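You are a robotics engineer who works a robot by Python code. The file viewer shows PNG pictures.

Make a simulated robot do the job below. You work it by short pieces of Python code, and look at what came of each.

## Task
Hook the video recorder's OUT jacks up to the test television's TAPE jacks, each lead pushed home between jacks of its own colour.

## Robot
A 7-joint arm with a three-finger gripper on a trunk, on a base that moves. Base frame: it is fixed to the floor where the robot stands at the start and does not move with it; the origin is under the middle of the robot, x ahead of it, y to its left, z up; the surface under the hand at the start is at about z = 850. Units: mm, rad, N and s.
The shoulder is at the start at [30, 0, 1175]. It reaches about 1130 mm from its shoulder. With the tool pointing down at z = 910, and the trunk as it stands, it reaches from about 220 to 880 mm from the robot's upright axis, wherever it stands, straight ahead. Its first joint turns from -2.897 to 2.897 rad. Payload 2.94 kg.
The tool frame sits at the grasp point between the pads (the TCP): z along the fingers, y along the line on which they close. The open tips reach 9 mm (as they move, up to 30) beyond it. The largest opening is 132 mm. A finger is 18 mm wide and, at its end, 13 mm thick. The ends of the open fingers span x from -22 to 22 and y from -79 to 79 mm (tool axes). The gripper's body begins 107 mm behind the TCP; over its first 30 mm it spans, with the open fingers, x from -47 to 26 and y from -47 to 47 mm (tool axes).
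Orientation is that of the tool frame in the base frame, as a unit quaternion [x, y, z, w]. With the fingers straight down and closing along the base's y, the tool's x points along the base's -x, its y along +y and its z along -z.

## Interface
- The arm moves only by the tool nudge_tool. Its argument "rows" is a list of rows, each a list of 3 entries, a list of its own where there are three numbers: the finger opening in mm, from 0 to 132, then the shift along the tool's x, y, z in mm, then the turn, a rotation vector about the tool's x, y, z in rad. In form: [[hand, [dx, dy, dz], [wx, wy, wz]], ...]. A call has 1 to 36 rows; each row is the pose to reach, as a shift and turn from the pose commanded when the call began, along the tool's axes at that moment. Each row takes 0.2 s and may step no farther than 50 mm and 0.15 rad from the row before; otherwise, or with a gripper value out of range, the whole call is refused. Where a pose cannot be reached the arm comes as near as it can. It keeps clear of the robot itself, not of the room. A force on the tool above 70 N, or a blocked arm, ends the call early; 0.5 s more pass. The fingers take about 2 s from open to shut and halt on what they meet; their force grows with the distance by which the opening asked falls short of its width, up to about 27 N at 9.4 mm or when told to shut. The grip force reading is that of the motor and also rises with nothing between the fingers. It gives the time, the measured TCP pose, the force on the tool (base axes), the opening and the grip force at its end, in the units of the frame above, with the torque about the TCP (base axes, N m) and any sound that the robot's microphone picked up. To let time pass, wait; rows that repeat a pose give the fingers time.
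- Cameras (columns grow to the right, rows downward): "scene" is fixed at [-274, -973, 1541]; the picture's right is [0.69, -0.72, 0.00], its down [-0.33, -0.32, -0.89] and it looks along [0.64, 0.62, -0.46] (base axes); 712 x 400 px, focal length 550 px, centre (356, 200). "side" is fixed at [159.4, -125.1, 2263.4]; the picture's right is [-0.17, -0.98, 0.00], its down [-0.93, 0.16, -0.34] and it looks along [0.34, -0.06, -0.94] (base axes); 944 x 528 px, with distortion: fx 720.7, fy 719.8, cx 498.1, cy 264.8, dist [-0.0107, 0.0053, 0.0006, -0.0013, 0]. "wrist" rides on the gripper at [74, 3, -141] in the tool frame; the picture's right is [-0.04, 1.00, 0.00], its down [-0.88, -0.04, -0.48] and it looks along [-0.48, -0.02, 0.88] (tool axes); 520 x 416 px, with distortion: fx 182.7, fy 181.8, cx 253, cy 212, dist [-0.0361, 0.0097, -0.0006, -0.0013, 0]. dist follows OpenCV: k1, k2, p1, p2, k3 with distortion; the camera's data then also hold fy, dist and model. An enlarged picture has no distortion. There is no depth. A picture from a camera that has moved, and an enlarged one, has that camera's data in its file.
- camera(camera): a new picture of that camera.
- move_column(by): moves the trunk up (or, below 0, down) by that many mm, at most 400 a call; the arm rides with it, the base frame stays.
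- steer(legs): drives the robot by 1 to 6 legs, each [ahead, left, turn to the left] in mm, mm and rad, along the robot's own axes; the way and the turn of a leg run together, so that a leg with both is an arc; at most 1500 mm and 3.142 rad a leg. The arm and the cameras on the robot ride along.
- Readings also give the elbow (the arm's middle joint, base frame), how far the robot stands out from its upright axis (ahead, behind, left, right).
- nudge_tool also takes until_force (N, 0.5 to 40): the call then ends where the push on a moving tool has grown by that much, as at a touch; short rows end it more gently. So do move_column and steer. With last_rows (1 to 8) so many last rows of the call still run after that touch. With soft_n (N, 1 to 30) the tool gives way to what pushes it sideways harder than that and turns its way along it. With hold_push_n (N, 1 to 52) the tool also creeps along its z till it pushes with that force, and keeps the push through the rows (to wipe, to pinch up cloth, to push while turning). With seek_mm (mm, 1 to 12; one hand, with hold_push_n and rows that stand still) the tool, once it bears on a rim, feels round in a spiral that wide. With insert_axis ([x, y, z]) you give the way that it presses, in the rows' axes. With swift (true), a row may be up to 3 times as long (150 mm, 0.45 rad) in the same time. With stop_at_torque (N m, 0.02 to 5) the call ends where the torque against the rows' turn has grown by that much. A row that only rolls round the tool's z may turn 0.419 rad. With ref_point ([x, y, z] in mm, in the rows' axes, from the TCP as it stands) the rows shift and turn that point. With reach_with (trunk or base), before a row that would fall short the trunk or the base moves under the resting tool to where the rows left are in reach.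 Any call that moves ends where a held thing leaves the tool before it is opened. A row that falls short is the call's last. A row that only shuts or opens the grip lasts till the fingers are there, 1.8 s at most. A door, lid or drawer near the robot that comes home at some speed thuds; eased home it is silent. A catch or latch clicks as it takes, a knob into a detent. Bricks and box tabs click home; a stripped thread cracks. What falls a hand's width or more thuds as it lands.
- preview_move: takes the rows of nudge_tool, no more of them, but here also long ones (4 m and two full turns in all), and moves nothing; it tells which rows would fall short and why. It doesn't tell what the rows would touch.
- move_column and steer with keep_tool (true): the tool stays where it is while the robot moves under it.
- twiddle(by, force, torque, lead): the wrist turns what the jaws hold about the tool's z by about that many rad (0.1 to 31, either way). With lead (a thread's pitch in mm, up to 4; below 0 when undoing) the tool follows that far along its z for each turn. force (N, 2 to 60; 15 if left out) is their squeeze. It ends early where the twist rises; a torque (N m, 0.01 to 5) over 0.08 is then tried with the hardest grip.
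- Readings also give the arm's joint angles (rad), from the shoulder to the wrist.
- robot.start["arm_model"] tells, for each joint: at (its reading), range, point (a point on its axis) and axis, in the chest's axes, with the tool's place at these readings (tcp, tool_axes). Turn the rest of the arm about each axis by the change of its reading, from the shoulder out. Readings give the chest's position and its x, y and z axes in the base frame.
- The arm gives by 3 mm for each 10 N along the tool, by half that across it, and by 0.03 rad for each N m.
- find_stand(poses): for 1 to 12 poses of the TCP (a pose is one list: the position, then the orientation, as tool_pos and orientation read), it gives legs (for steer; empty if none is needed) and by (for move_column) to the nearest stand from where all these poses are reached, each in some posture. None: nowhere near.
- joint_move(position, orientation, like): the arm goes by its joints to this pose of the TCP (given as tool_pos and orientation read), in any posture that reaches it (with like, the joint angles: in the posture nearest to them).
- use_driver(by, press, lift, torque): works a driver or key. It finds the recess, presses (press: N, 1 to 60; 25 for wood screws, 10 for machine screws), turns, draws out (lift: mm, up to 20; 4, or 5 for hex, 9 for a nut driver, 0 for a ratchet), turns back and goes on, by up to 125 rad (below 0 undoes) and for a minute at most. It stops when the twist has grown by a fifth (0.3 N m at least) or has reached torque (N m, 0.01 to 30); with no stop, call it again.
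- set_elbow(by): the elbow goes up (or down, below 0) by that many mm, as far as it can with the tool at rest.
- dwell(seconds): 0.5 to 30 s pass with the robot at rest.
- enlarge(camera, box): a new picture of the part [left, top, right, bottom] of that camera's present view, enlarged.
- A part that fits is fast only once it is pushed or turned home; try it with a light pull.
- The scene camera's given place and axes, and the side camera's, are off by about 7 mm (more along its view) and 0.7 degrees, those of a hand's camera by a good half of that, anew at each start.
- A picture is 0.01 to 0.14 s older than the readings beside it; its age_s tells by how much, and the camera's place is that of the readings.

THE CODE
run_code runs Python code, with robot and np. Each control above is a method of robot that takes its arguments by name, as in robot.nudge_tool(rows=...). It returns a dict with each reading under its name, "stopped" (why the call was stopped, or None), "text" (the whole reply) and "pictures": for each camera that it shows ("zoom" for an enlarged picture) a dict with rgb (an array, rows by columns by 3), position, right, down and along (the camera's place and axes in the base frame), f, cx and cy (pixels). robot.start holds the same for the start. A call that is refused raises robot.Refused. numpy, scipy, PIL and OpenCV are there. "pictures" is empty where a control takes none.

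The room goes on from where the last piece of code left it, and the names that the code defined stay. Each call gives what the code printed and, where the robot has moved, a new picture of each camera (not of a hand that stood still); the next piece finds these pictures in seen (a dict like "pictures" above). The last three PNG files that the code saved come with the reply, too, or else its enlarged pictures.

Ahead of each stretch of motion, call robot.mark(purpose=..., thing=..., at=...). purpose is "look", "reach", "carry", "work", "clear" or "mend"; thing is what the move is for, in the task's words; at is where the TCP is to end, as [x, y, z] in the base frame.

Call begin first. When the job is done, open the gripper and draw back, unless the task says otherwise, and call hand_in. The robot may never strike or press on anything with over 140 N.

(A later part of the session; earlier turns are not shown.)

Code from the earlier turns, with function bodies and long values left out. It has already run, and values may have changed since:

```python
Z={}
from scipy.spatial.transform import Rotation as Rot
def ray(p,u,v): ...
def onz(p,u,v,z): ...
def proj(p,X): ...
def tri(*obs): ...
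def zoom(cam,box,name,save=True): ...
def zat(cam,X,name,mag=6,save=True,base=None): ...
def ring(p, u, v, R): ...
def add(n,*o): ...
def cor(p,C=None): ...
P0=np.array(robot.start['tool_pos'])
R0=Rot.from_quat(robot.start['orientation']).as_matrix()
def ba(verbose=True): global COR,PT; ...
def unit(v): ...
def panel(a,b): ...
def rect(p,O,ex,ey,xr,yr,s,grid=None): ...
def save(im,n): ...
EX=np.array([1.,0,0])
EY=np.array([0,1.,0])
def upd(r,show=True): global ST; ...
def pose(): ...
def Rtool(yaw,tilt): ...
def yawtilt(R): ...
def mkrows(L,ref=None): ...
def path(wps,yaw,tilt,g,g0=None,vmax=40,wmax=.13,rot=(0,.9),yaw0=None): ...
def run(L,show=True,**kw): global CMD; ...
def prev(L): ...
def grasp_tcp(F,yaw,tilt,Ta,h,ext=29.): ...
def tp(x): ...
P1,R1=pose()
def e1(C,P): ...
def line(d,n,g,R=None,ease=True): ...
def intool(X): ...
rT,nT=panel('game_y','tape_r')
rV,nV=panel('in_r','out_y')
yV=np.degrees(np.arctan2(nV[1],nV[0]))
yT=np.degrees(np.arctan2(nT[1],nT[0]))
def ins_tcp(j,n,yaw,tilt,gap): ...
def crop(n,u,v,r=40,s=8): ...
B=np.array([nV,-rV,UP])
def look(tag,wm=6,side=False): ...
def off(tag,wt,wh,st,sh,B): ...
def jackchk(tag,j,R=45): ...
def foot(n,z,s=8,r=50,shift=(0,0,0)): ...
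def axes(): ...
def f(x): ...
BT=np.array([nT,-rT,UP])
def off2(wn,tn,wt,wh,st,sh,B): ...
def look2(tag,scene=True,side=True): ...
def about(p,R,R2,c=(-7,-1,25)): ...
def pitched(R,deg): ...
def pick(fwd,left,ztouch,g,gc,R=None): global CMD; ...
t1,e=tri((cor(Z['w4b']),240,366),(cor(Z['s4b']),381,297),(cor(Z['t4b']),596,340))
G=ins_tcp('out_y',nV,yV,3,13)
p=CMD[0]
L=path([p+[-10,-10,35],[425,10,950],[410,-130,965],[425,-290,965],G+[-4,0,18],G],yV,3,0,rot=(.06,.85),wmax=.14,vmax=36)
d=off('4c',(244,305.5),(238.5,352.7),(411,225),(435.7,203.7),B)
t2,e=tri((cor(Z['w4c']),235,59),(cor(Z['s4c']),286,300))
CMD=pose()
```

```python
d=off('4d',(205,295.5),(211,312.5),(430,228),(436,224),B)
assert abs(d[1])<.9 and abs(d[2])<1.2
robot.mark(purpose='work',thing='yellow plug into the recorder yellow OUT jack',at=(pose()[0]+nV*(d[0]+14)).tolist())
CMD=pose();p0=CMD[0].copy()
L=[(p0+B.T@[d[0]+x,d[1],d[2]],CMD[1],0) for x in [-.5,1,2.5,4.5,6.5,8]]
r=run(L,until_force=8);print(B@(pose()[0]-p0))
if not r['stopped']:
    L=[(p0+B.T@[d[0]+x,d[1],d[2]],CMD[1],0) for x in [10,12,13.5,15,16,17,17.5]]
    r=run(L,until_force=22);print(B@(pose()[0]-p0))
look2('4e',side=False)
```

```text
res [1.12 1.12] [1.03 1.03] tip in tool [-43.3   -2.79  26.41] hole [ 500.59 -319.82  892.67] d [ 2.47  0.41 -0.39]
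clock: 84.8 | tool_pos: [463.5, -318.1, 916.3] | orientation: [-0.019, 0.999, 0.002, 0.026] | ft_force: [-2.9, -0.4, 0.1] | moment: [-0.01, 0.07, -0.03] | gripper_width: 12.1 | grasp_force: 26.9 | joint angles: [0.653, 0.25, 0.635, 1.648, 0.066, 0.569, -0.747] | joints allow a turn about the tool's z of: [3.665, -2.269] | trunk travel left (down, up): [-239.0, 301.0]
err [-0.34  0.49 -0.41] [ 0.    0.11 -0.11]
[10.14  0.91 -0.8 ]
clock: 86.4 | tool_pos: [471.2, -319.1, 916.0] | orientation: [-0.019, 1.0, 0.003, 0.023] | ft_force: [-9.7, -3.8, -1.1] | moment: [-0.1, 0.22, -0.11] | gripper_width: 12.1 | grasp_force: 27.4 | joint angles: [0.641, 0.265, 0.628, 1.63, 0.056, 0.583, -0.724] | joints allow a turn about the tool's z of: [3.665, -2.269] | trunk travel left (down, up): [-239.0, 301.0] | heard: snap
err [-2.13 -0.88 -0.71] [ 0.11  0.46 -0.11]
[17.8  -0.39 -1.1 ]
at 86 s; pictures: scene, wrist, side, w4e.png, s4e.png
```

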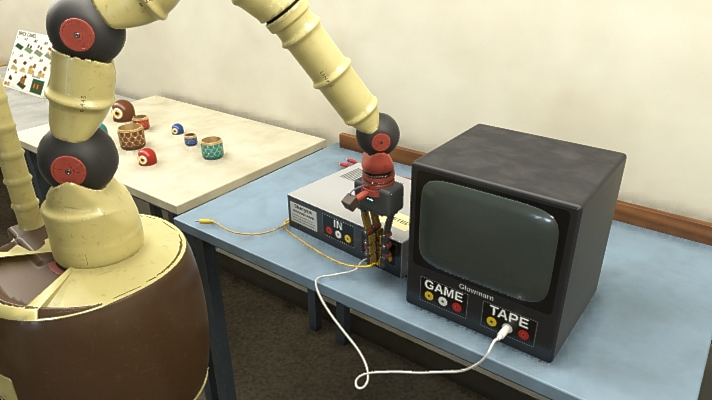

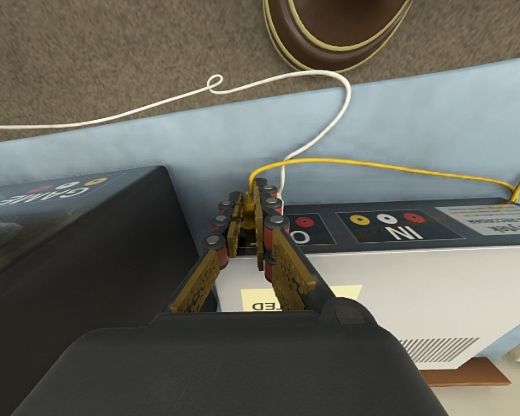

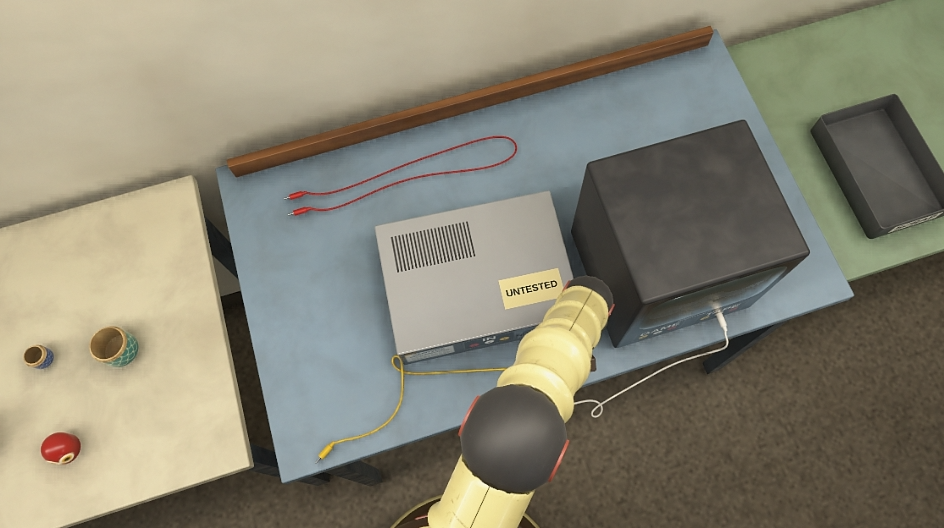

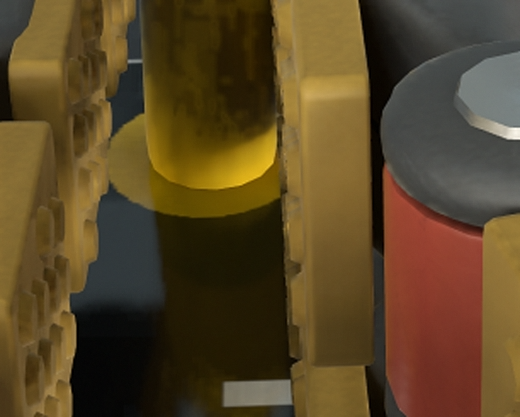

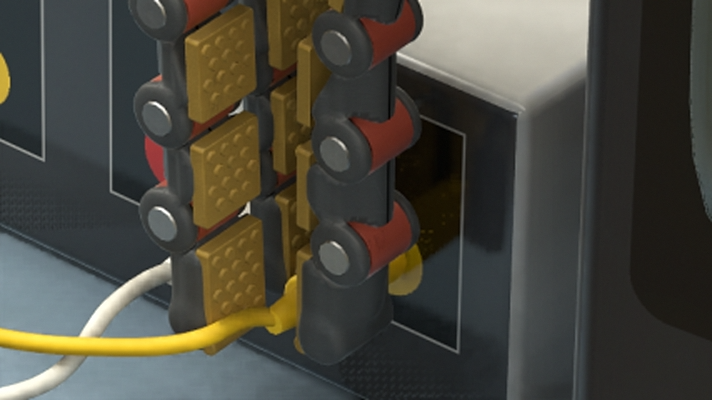

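```python
L=line(-nV*5.6+rV*.8,3,0);L+=[L[-1]]*2
r=run(L);print(B@(pose()[0]-p0))
zat('side',[340,185,856],'t5a',7,False);zat('scene',[410,100,860],'s5a',5);zat('side',[430,80,856],'t5b',4)
save(rect(Z['t5a'],[0,0,856],-EY,EX,(-230,-120),(300,390),8,10),'b')
```

```text
clock: 87.5 | tool_pos: [471.1, -319.6, 916.1] | orientation: [-0.021, 0.999, 0.003, 0.028] | ft_force: [3.7, 1.8, -3.6] | mean force: [3.75, 2.24, -3.18] | moment: [0.05, 0.05, 0.07] | gripper_width: 12.1 | grasp_force: 26.8 | joint angles: [0.649, 0.255, 0.634, 1.639, 0.073, 0.571, -0.752] | joints allow a turn about the tool's z of: [3.665, -2.269] | trunk travel left (down, up): [-239.0, 301.0]
err [ 3.33 -0.37 -0.61] [ 0.11 -0.11  0.12]
[17.68 -0.89 -1.  ]
at 88 s; pictures: scene, wrist, side, s5a.png, t5b.png, b.png
```

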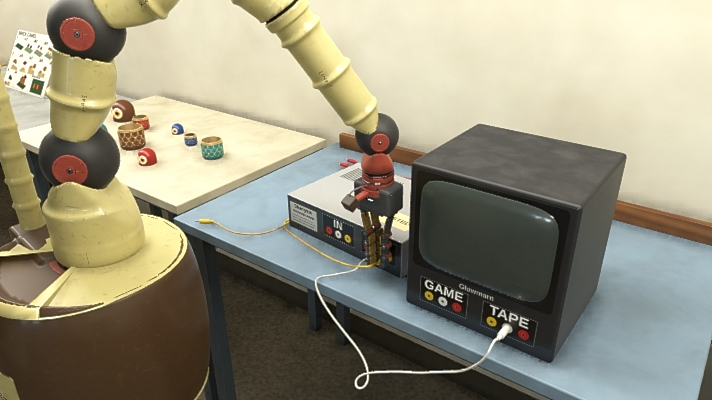

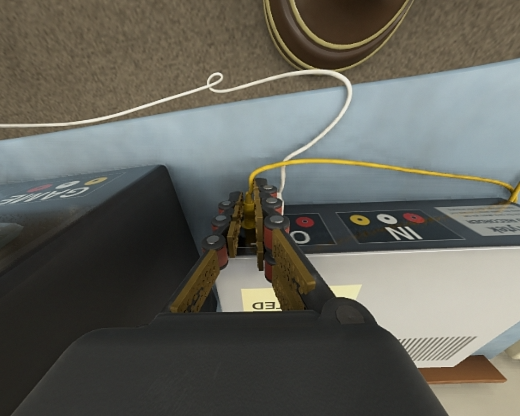

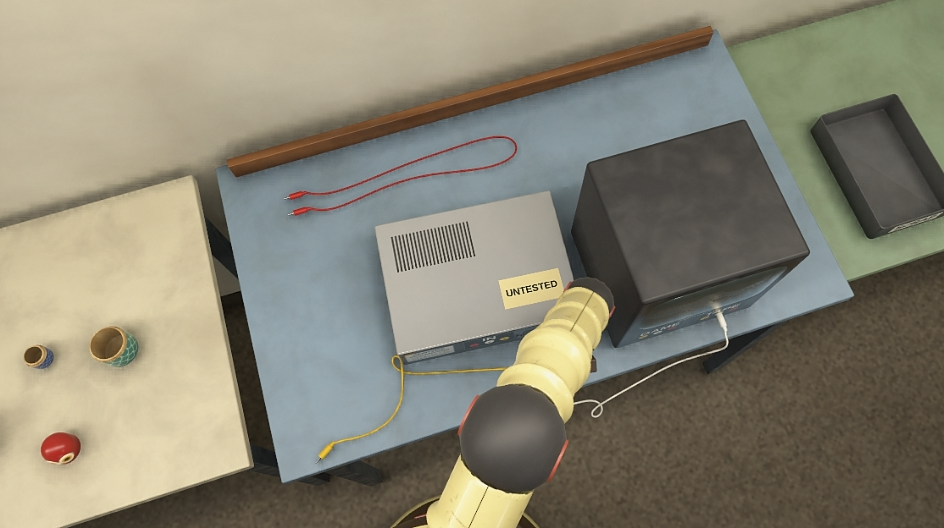

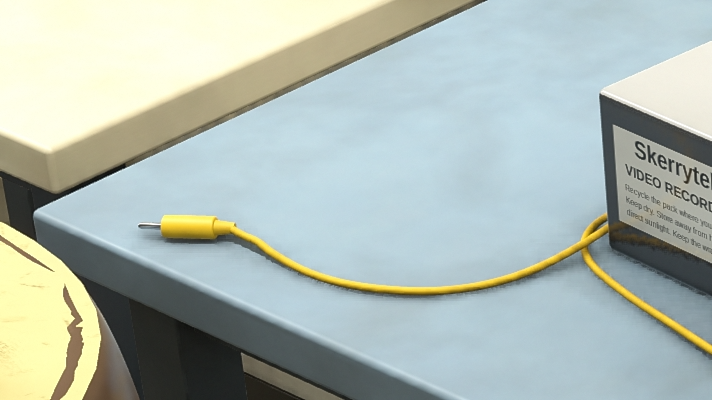

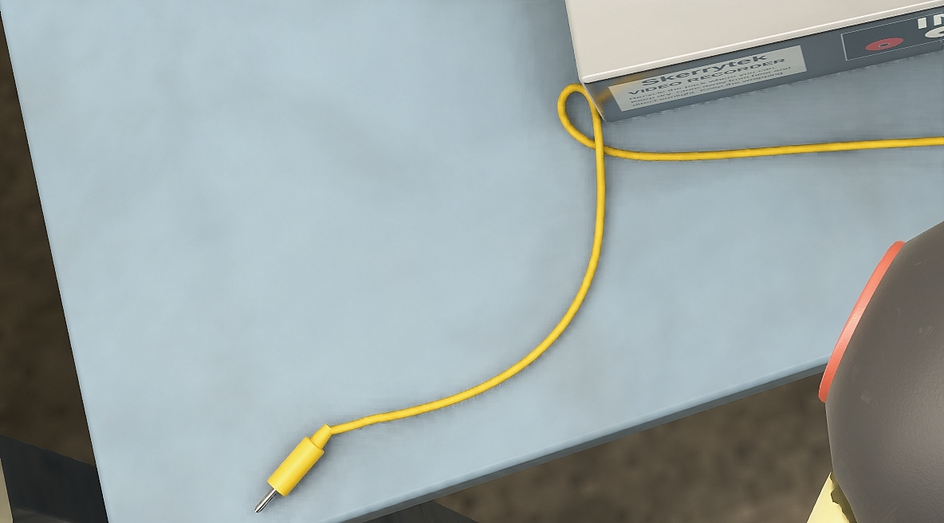

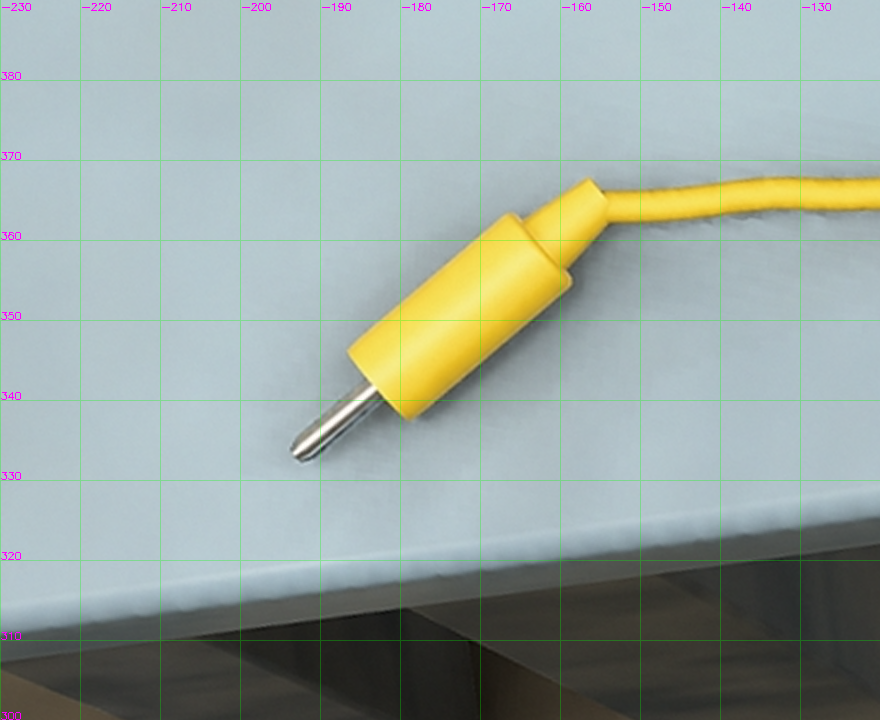

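```python
p,R=pose();robot.mark(purpose='clear',thing='yellow plug in the recorder OUT jack',at=(p+[-5,0,35]).tolist())
CMD=(CMD[0]+nV*1.5,CMD[1])
run(line([0,0,0],1,18))
F=np.array([341.7,182.7]);G=grasp_tcp(F,130.5,4.5,26.5,20,28.3)
robot.mark(purpose='reach',thing='yellow lead, second plug',at=(G-[0,0,20]).tolist())
p=CMD[0]
L=path([p+[-3,0,30],[440,-280,985],[400,-80,990],[368,130,955],G+[0,0,15],G],130.5,4.5,30,rot=(.12,.94),wmax=.145,vmax=45)
L=[(a,b,18 if i<4 else 31) for i,(a,b,c) in enumerate(L)]
prev(L);run(L)
zat('wrist',tp([-10,0,45]),'w5a',5,False)
save(np.hstack([foot('w5a',856,6),foot('t5a',856,6)]),'a');zat('scene',PT['out_w'],'s5b',6)
```

```text
clock: 89.2 | tool_pos: [473.0, -320.8, 916.9] | orientation: [-0.02, 0.999, 0.002, 0.027] | ft_force: [0.0, -0.5, 0.2] | mean force: [-0.39, 0.19, -0.39] | moment: [0.0, -0.02, 0.01] | gripper_width: 17.5 | grasp_force: 0.2 | joint angles: [0.646, 0.258, 0.63, 1.635, 0.07, 0.576, -0.745] | joints allow a turn about the tool's z of: [3.665, -2.269] | trunk travel left (down, up): [-239.0, 301.0]
err [ 3.73 -1.63  0.19] [0. 0. 0.]
22 every row is in reach
clock: 94.5 | tool_pos: [361.5, 159.6, 897.1] | orientation: [0.908, -0.417, -0.034, -0.015] | ft_force: [-0.2, -0.5, 0.3] | moment: [0.0, -0.02, -0.02] | gripper_width: 30.3 | grasp_force: 0.0 | joint angles: [-0.396, -0.056, 0.815, 1.986, 0.178, 0.422, -2.046] | joints allow a turn about the tool's z of: [5.061, -0.873] | trunk travel left (down, up): [-239.0, 301.0]
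err [ 1.15 -1.26 -2.84] [-0.22 -0.11  0.17]
at 95 s; pictures: scene, wrist, side, a.png, s5b.png
```

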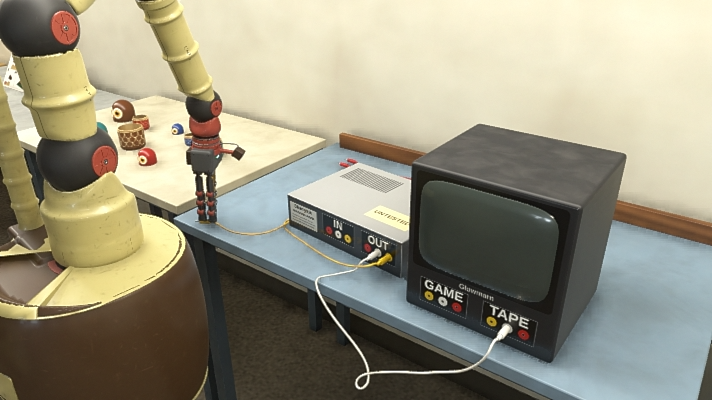

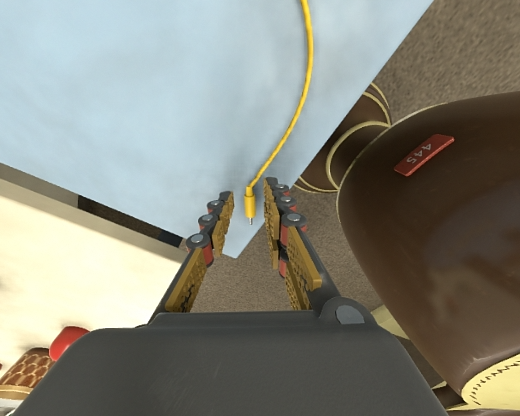

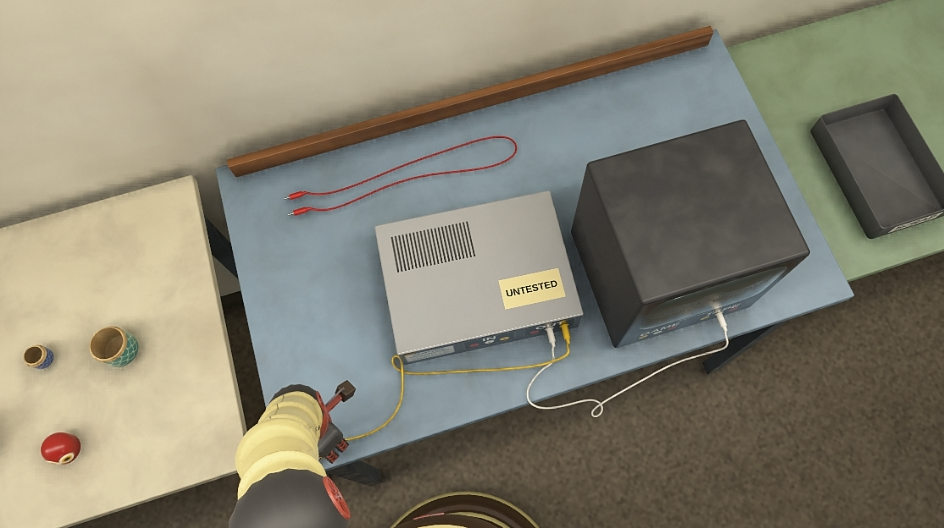

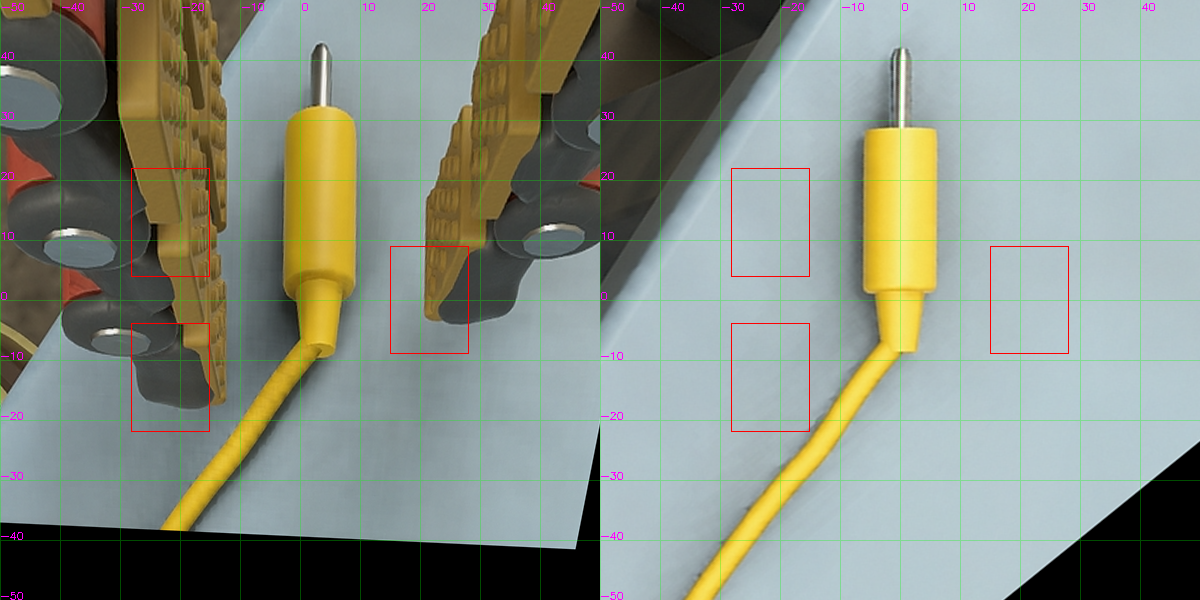

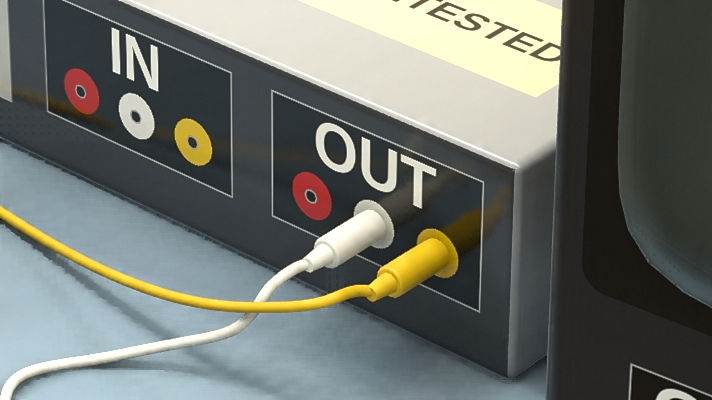

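```python
def mount(p,P):
    R=np.array([p['right'],p['down'],p['along']]).T
    return P[1].T@(p['position']-P[0]),P[1].T@R
for n,P in [('wrist0',(P0,R0)),('w1a',(P1,R1))]+[(k,Z[k]['pose']) for k in Z if k[0]=='w' and 'pose' in Z[k]]+[('w5a',pose())]:
    t,R=mount(Z[n],P);print(n,t,np.degrees(Rot.from_matrix(R).as_rotvec()))
```

```text
wrist0 [  74.26    5.7  -140.5 ] [-22.07 -22.96  90.31]
w1a [  72.52    3.33 -140.18] [-21.92 -22.92  90.43]
w1f [  72.3     5.19 -142.19] [-21.86 -22.77  90.53]
w1g [  74.53    4.27 -141.05] [-22.02 -22.72  90.34]
w1h [  72.38    2.76 -142.12] [-21.84 -22.66  90.44]
w1i [  73.94    3.35 -140.95] [-21.88 -22.84  90.34]
w3g [  72.27    3.18 -141.57] [-21.7  -23.    90.41]
w4c [  73.1     4.53 -140.65] [-21.95 -22.89  90.43]
w5a [  73.75    2.01 -142.07] [-21.84 -22.96  90.53]
at 95 s; pictures: none, as the robot has not moved
```

```python
M0=mount(Z['wrist0'],(P0,R0))
def fixw(n):
    p,R=pose();q=Z[n];q['position']=p+R@(M0[0]-[0,.45,0]);q['right'],q['down'],q['along']=(R@M0[1]).T
fixw('w5a');save(foot('w5a',856,8),'a')
```

```text
at 95 s; pictures: a.png
```

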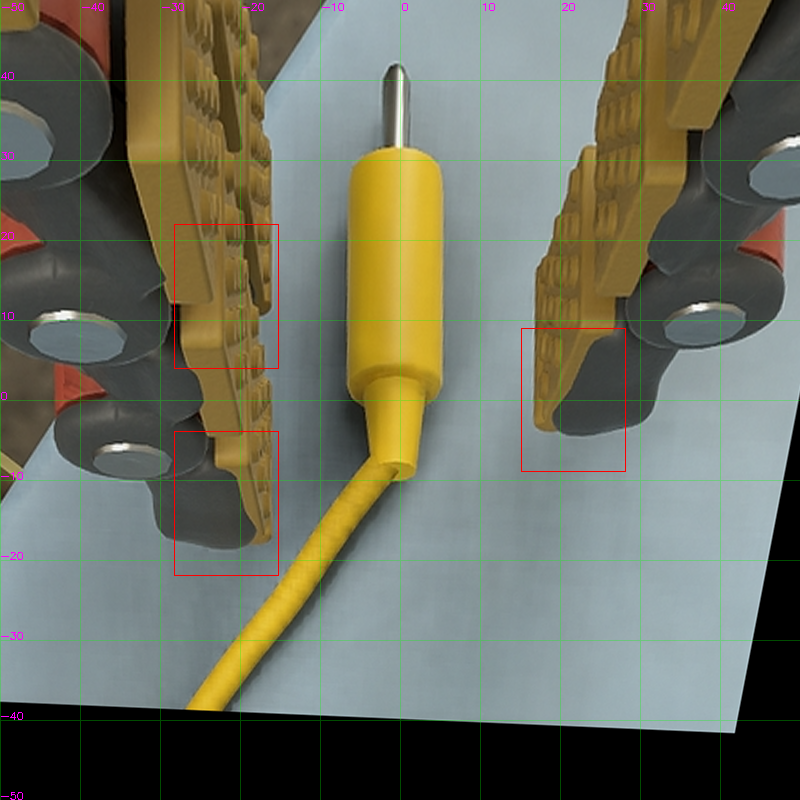

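```python
def pick(fwd,left,dz,g,gc,R=None):
    global CMD
    CMD=pose();a,lf=axes()
    L=line(lf*left+a*fwd+[0,0,1.2-dz],5,g,R)
    L+=[(L[-1][0]-[0,0,k],L[-1][1],g) for k in (.6,1.2)]
    run(L,until_force=3)
    assert pose()[0][2]<882.3
    run(line([0,0,0],1,gc))
pick(1.3,1.2,18.5,31,7)
zat('wrist',tp([-10,0,28]),'w5c',6);fixw('w5c');zat('scene',tp([-10,0,28]),'s5c',10)
```

```text
clock: 96.2 | tool_pos: [357.9, 160.4, 881.8] | orientation: [0.908, -0.418, -0.034, -0.014] | ft_force: [-0.6, 0.0, 0.6] | moment: [-0.03, 0.05, -0.02] | gripper_width: 30.3 | grasp_force: 0.1 | joint angles: [-0.4, -0.03, 0.841, 1.972, 0.192, 0.386, -2.058] | joints allow a turn about the tool's z of: [5.061, -0.873] | trunk travel left (down, up): [-239.0, 301.0] | stopped in row 6: the force on the tool changed by as much as was asked; the commanded pose now lies on the row's line, as far along as the tool got
STOPPED stopped in row 6: the force on the tool changed by as much as was asked; the commanded pose now lies on the row's line, as far along as the tool got
clock: 97.1 | tool_pos: [358.7, 160.5, 881.8] | orientation: [0.908, -0.418, -0.035, -0.014] | ft_force: [0.0, 0.4, 0.8] | mean force: [-0.41, -0.04, 0.7] | moment: [-0.02, -0.01, 0.03] | gripper_width: 12.0 | grasp_force: 10.6 | joint angles: [-0.4, -0.028, 0.84, 1.97, 0.188, 0.386, -2.054] | joints allow a turn about the tool's z of: [5.061, -0.873] | trunk travel left (down, up): [-239.0, 301.0]
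err [0.8 0.1 0. ] [0.05 0.1  0.  ]
at 97 s; pictures: scene, wrist, side, w5c.png, s5c.png
```

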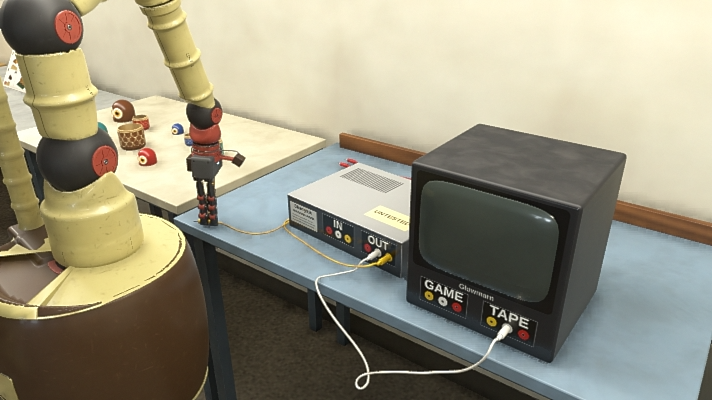

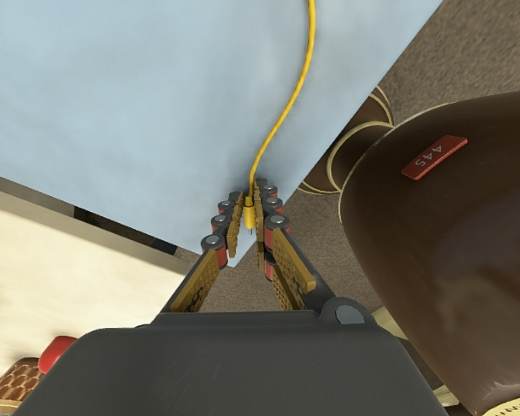

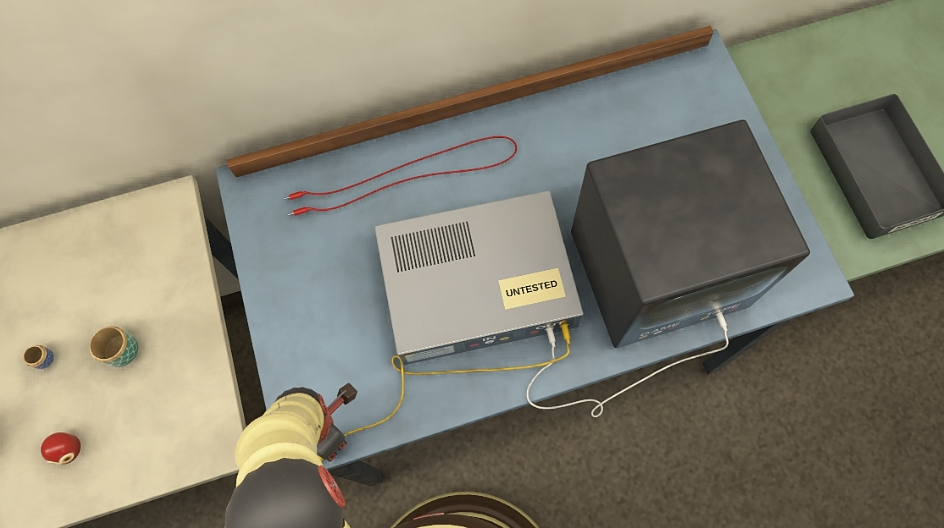

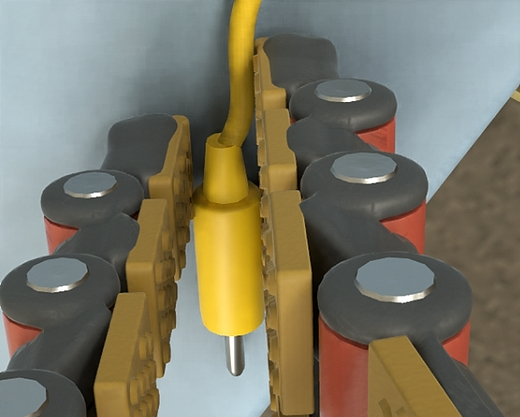

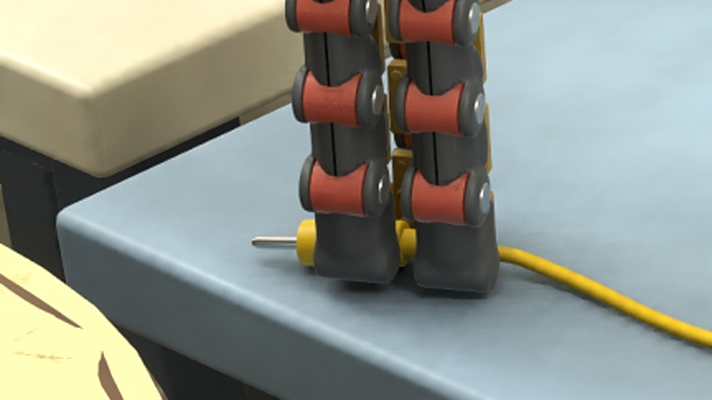

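```python
def onplane(p,u,v,O,n):
    o,d=ray(p,u,v);return o+d*((np.array(O)-o)@n)/(d@n)
S=cor(Z['s5c']);p,R=pose()
c=intool(onplane(S,484.5,195,tp([0,18.5,0]),R[:,1]));o=c-[23.3,18.5,-.7];print(c,o)
for n,(u,v,y) in dict(tip=(252,241,0),pinroot=(297,242.5,0),cable=(497,253,2)).items(): print(n,intool(onplane(S,u,v,tp([0,y,0]),R[:,1]))-o)
W=cor(Z['w5c'])
for z in (26,27,28,29): print(z,intool(onplane(W,236,373,tp([0,0,z]),R[:,2])),intool(onplane(W,224,139,tp([0,0,z-4]),R[:,2])))
```

```text
[25.42 18.5  -0.96] [ 2.12 -0.   -0.26]
tip [-44.37   0.    29.6 ]
pinroot [-32.51   0.    28.83]
cable [20.64  2.   25.38]
26 [-42.34   0.01  26.  ] [ 7.23  0.54 22.  ]
27 [-43.05  -0.04  27.  ] [ 6.81  0.49 23.  ]
28 [-43.76  -0.09  28.  ] [ 6.38  0.44 24.  ]
29 [-44.47  -0.15  29.  ] [ 5.96  0.39 25.  ]
at 97 s; pictures: none, as the robot has not moved
```

```python
a,lf=axes();D=CMD[0]+a*2.8+[0,0,-2.3]
robot.mark(purpose='mend',thing='yellow lead, second plug, held too shallow',at=D.tolist())
run([(CMD[0],CMD[1],16.5)]+line(D-CMD[0],3,16.5))
run(line([0,0,0],1,6.5))
zat('wrist',tp([-10,0,28]),'w5d',6);fixw('w5d');zat('scene',tp([-10,0,28]),'s5d',10)
```

```text
clock: 98.7 | tool_pos: [356.8, 160.5, 879.5] | orientation: [0.908, -0.418, -0.033, -0.012] | ft_force: [0.2, -2.0, 3.9] | moment: [-0.13, -0.03, 0.01] | gripper_width: 16.1 | grasp_force: 0.0 | joint angles: [-0.41, -0.026, 0.84, 1.972, 0.178, 0.384, -2.033] | joints allow a turn about the tool's z of: [5.061, -0.873] | trunk travel left (down, up): [-239.0, 301.0]
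err [ 0.72 -2.03  0.  ] [-0.26 -0.01  0.01]
clock: 99.6 | tool_pos: [357.2, 162.0, 879.4] | orientation: [0.907, -0.419, -0.031, -0.013] | ft_force: [-1.1, -1.1, 2.3] | mean force: [-0.31, -2.16, 3.6] | moment: [-0.12, 0.04, 0.0] | gripper_width: 11.8 | grasp_force: 11.8 | joint angles: [-0.412, -0.028, 0.841, 1.976, 0.18, 0.375, -2.032] | joints allow a turn about the tool's z of: [5.061, -0.873] | trunk travel left (down, up): [-239.0, 301.0]
err [ 1.12 -0.53 -0.1 ] [-0.25 -0.26 -0.15]
at 100 s; pictures: scene, wrist, side, w5d.png, s5d.png
```

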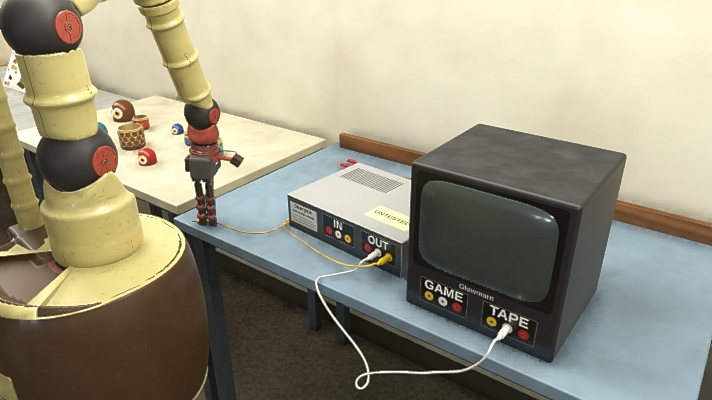

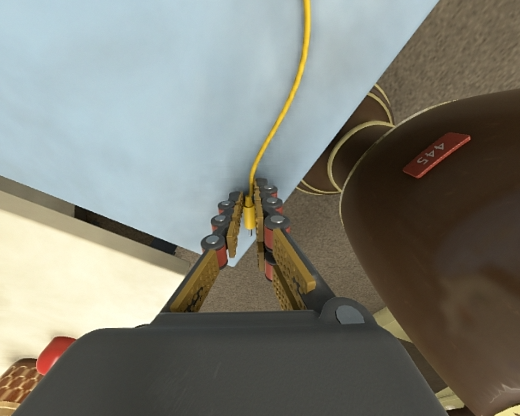

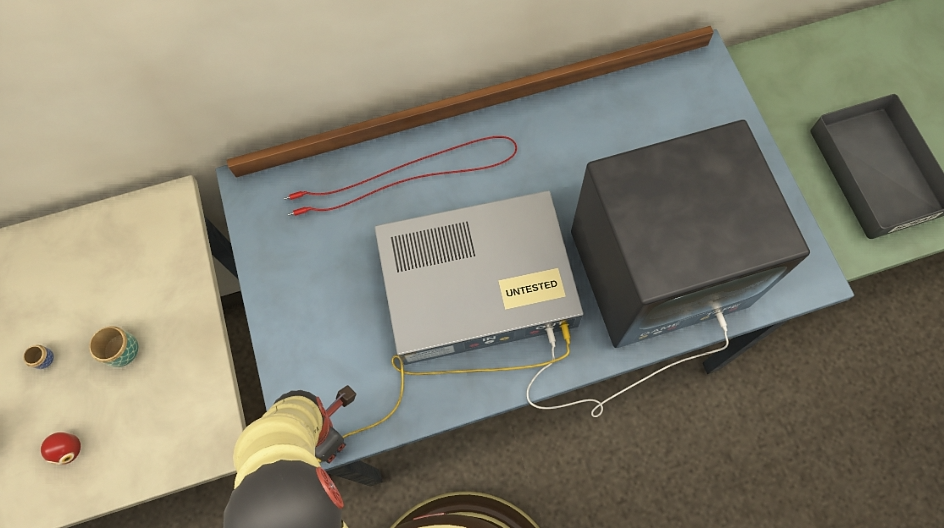

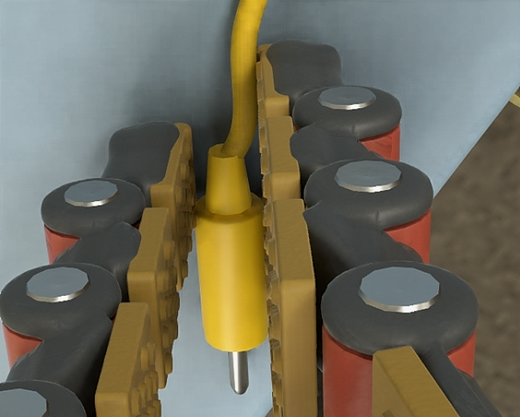

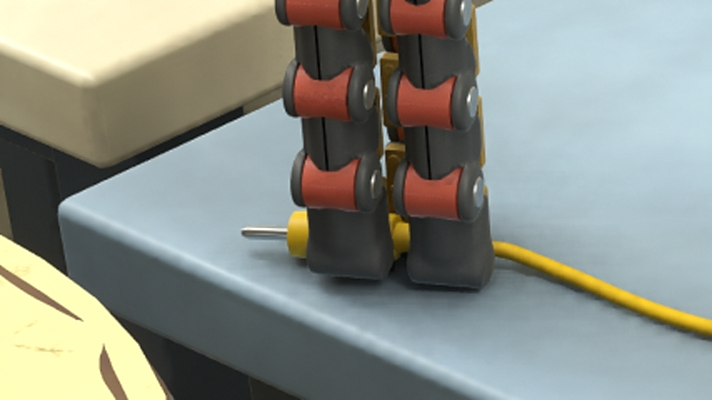

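```python
S=cor(Z['s5d']);p,R=pose()
c=intool(onplane(S,479.5,193,tp([0,18.5,0]),R[:,1]));o=c-[23.3,18.5,-.7];print(c,o)
for n,(u,v,y) in dict(tip=(242,232,0),pinroot=(288,234,0),cable=(493,247,2)).items(): print(n,intool(onplane(S,u,v,tp([0,y,0]),R[:,1]))-o)
W=cor(Z['w5d'])
for z in (26,27,28,29): print(z,intool(onplane(W,241,391.5,tp([0,0,z]),R[:,2])),intool(onplane(W,226,150,tp([0,0,z-3]),R[:,2])))
```

```text
[24.46 18.5  -0.86] [ 1.16  0.   -0.16]
tip [-45.32   0.    27.13]
pinroot [-33.32   0.    26.56]
cable [20.61  2.   24.09]
26 [-43.99   0.34  26.  ] [ 6.31  0.36 23.  ]
27 [-44.71   0.29  27.  ] [ 5.88  0.31 24.  ]
28 [-45.43   0.24  28.  ] [ 5.45  0.26 25.  ]
29 [-46.15   0.19  29.  ] [ 5.02  0.21 26.  ]
at 100 s; pictures: none, as the robot has not moved
```

```python
TIP=np.array([-45,0,27.])
G=ins_tcp('tape_y',nT,yT,8,14)
robot.mark(purpose='carry',thing='yellow lead, second plug, to the television yellow TAPE jack',at=ins_tcp('tape_y',nT,yT,8,0).tolist())
p=CMD[0]
L=path([p+[2,-4,35],[370,90,1000],[378,-60,1060],[378,-230,1060]],yT,7,6.5,rot=(.06,1),wmax=.135,vmax=36)
prev(L);run(L)
zat('wrist',tp([-10,0,28]),'w5e',6);fixw('w5e');zat('scene',tp([-10,0,28]),'s5e',10)
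```

```text
21 every row is in reach
clock: 105.0 | tool_pos: [378.4, -230.5, 1058.5] | orientation: [-0.06, 0.996, 0.007, 0.062] | ft_force: [0.3, -0.6, 0.0] | moment: [-0.03, 0.02, 0.01] | gripper_width: 11.8 | grasp_force: 11.2 | joint angles: [0.648, -0.202, 0.557, 2.007, 0.143, 0.698, -0.874] | joints allow a turn about the tool's z of: [3.84, -2.094] | trunk travel left (down, up): [-239.0, 301.0]
err [ 0.4 -0.5 -1.5] [ 0.39 -0.1   0.24]
at 105 s; pictures: scene, wrist, side, w5e.png, s5e.png
```

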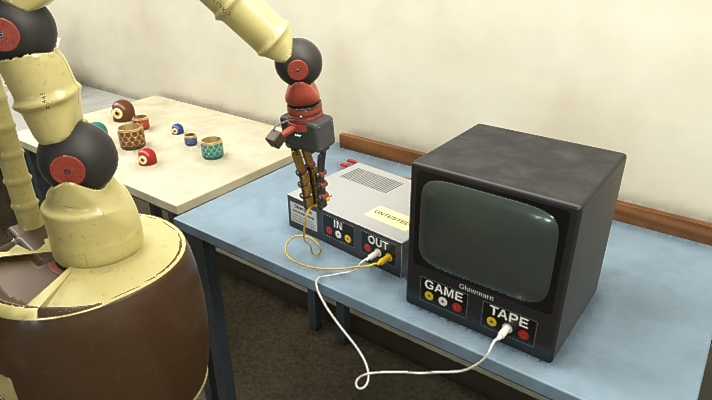

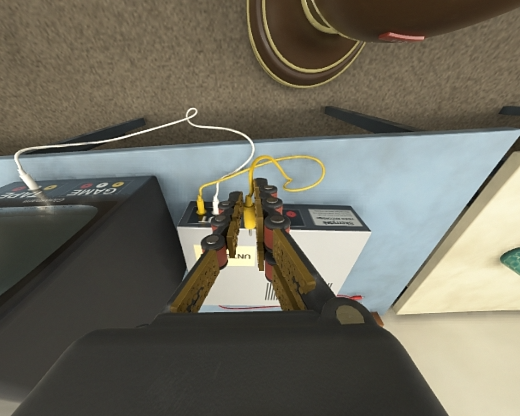

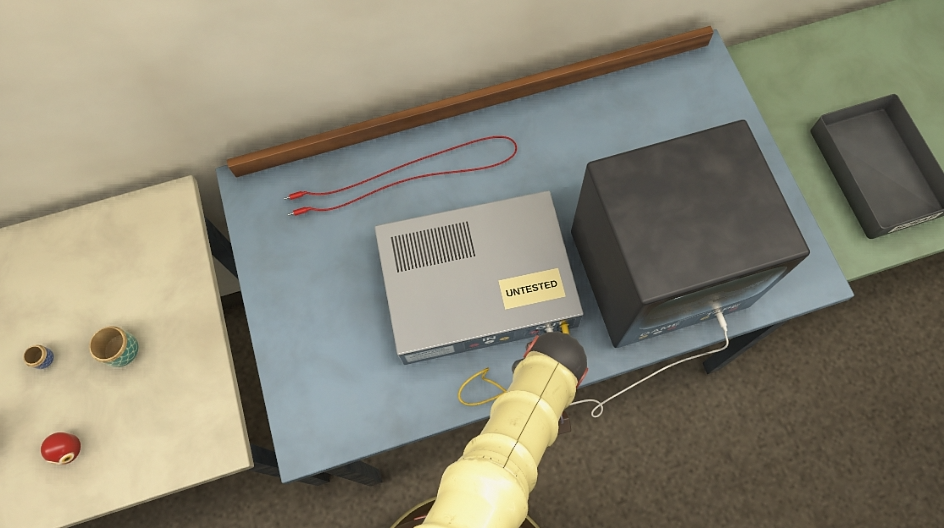

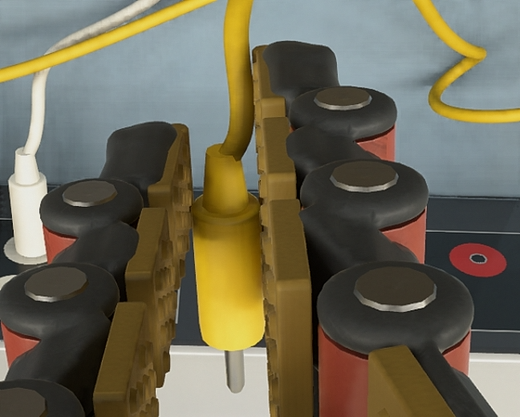

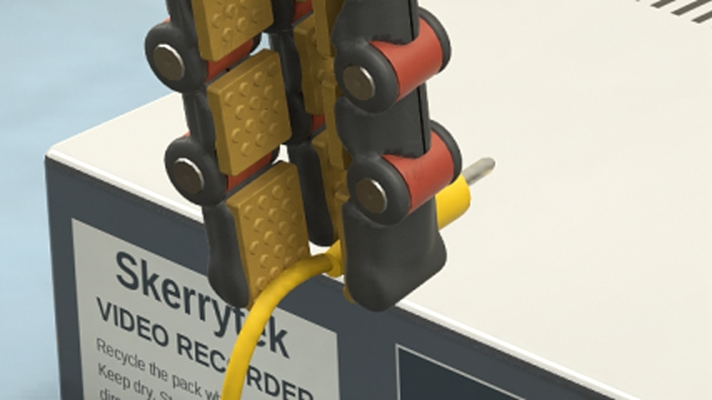

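```python
G=G+rT*1.5
L=path([[372,-420,1015],[392,-560,950],G],yT,8,6.5,vmax=36)
run(L)
look2('5f',scene=False)
```

```text
clock: 108.6 | tool_pos: [403.5, -604.6, 907.2] | orientation: [-0.058, 0.996, 0.007, 0.07] | ft_force: [0.8, -0.7, -1.2] | moment: [-0.01, -0.02, -0.02] | gripper_width: 11.8 | grasp_force: 11.3 | joint angles: [1.068, 0.641, 0.464, 1.185, 0.187, 0.806, -1.311] | joints allow a turn about the tool's z of: [4.189, -1.571] | trunk travel left (down, up): [-239.0, 301.0]
err [-0.74 -1.85 -3.52] [ 0.34 -0.02  0.01]
at 109 s; pictures: scene, wrist, side, w5f.png, t5f.png
```

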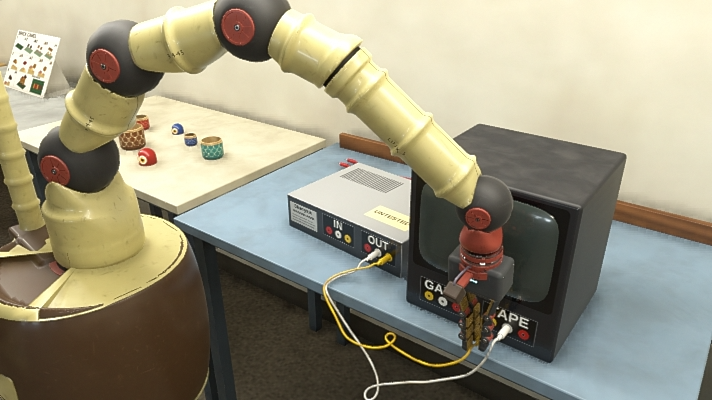

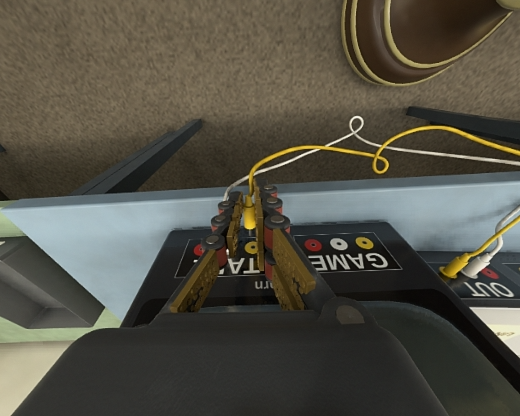

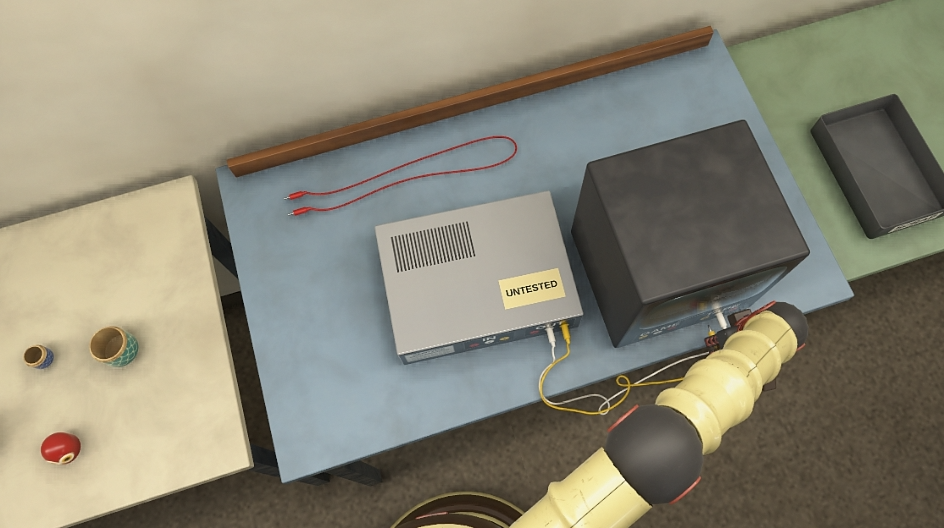

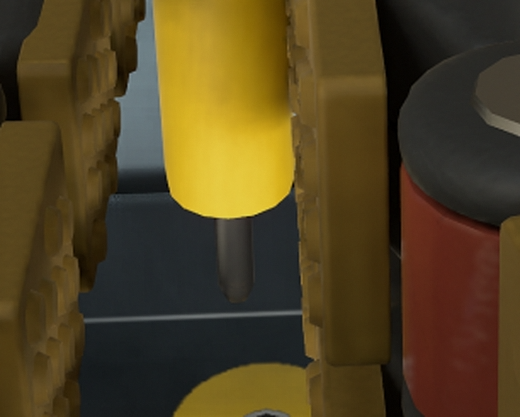

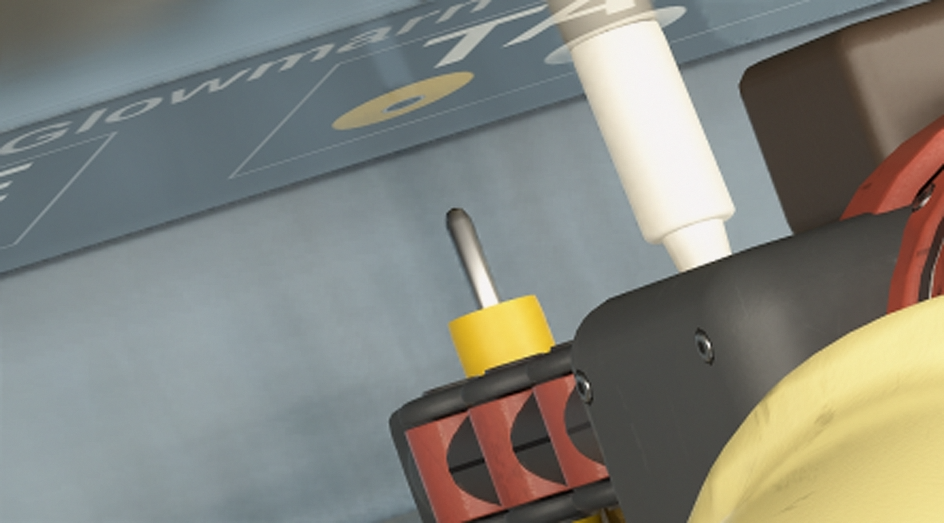

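```python
zat('wrist',tp([-55,0,27]),'w5g',12)
```

```text
at 109 s; pictures: w5g.png
```

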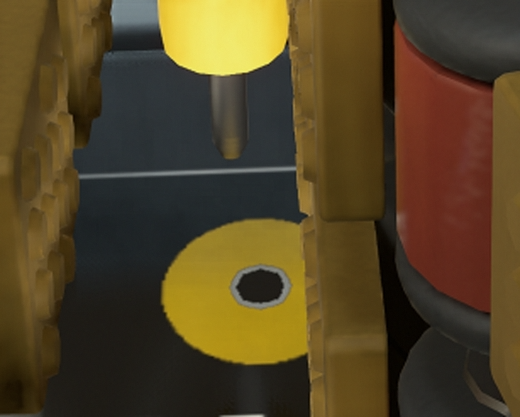

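```python
d=off2('w5g','t5f',(231.5,155),(260.5,286.5),(455,209),(405,104.5),BT)
CMD=pose()
run(line(BT.T@[d[0]-2.5,d[1]-.3,d[2]+.3],4,6.5))
def look2(tag,scene=True,side=True,x=-42):
    zat('wrist',tp([x,0,27]),'w'+tag,12)
    if scene: zat('scene',tp([-30,0,25]),'s'+tag,10)
    if side: zat('side',tp([-42,0,25]),'t'+tag,16)
look2('5h',scene=False)
```

```text
res [0.34 0.34] [0.35 0.35] tip in tool [-46.57   0.13  28.66] hole [ 467.22 -594.72  889.15] d [14.3   2.14  3.8 ]
clock: 109.8 | tool_pos: [416.4, -599.7, 912.1] | orientation: [-0.058, 0.996, 0.006, 0.07] | ft_force: [0.2, 0.2, -0.6] | moment: [0.0, 0.01, -0.02] | gripper_width: 11.8 | grasp_force: 11.5 | joint angles: [1.051, 0.641, 0.459, 1.18, 0.183, 0.812, -1.29] | joints allow a turn about the tool's z of: [4.189, -1.745] | trunk travel left (down, up): [-239.0, 301.0]
err [1.39 1.7  0.8 ] [-0.11 -0.01 -0.01]
at 110 s; pictures: scene, wrist, side, w5h.png, t5h.png
```

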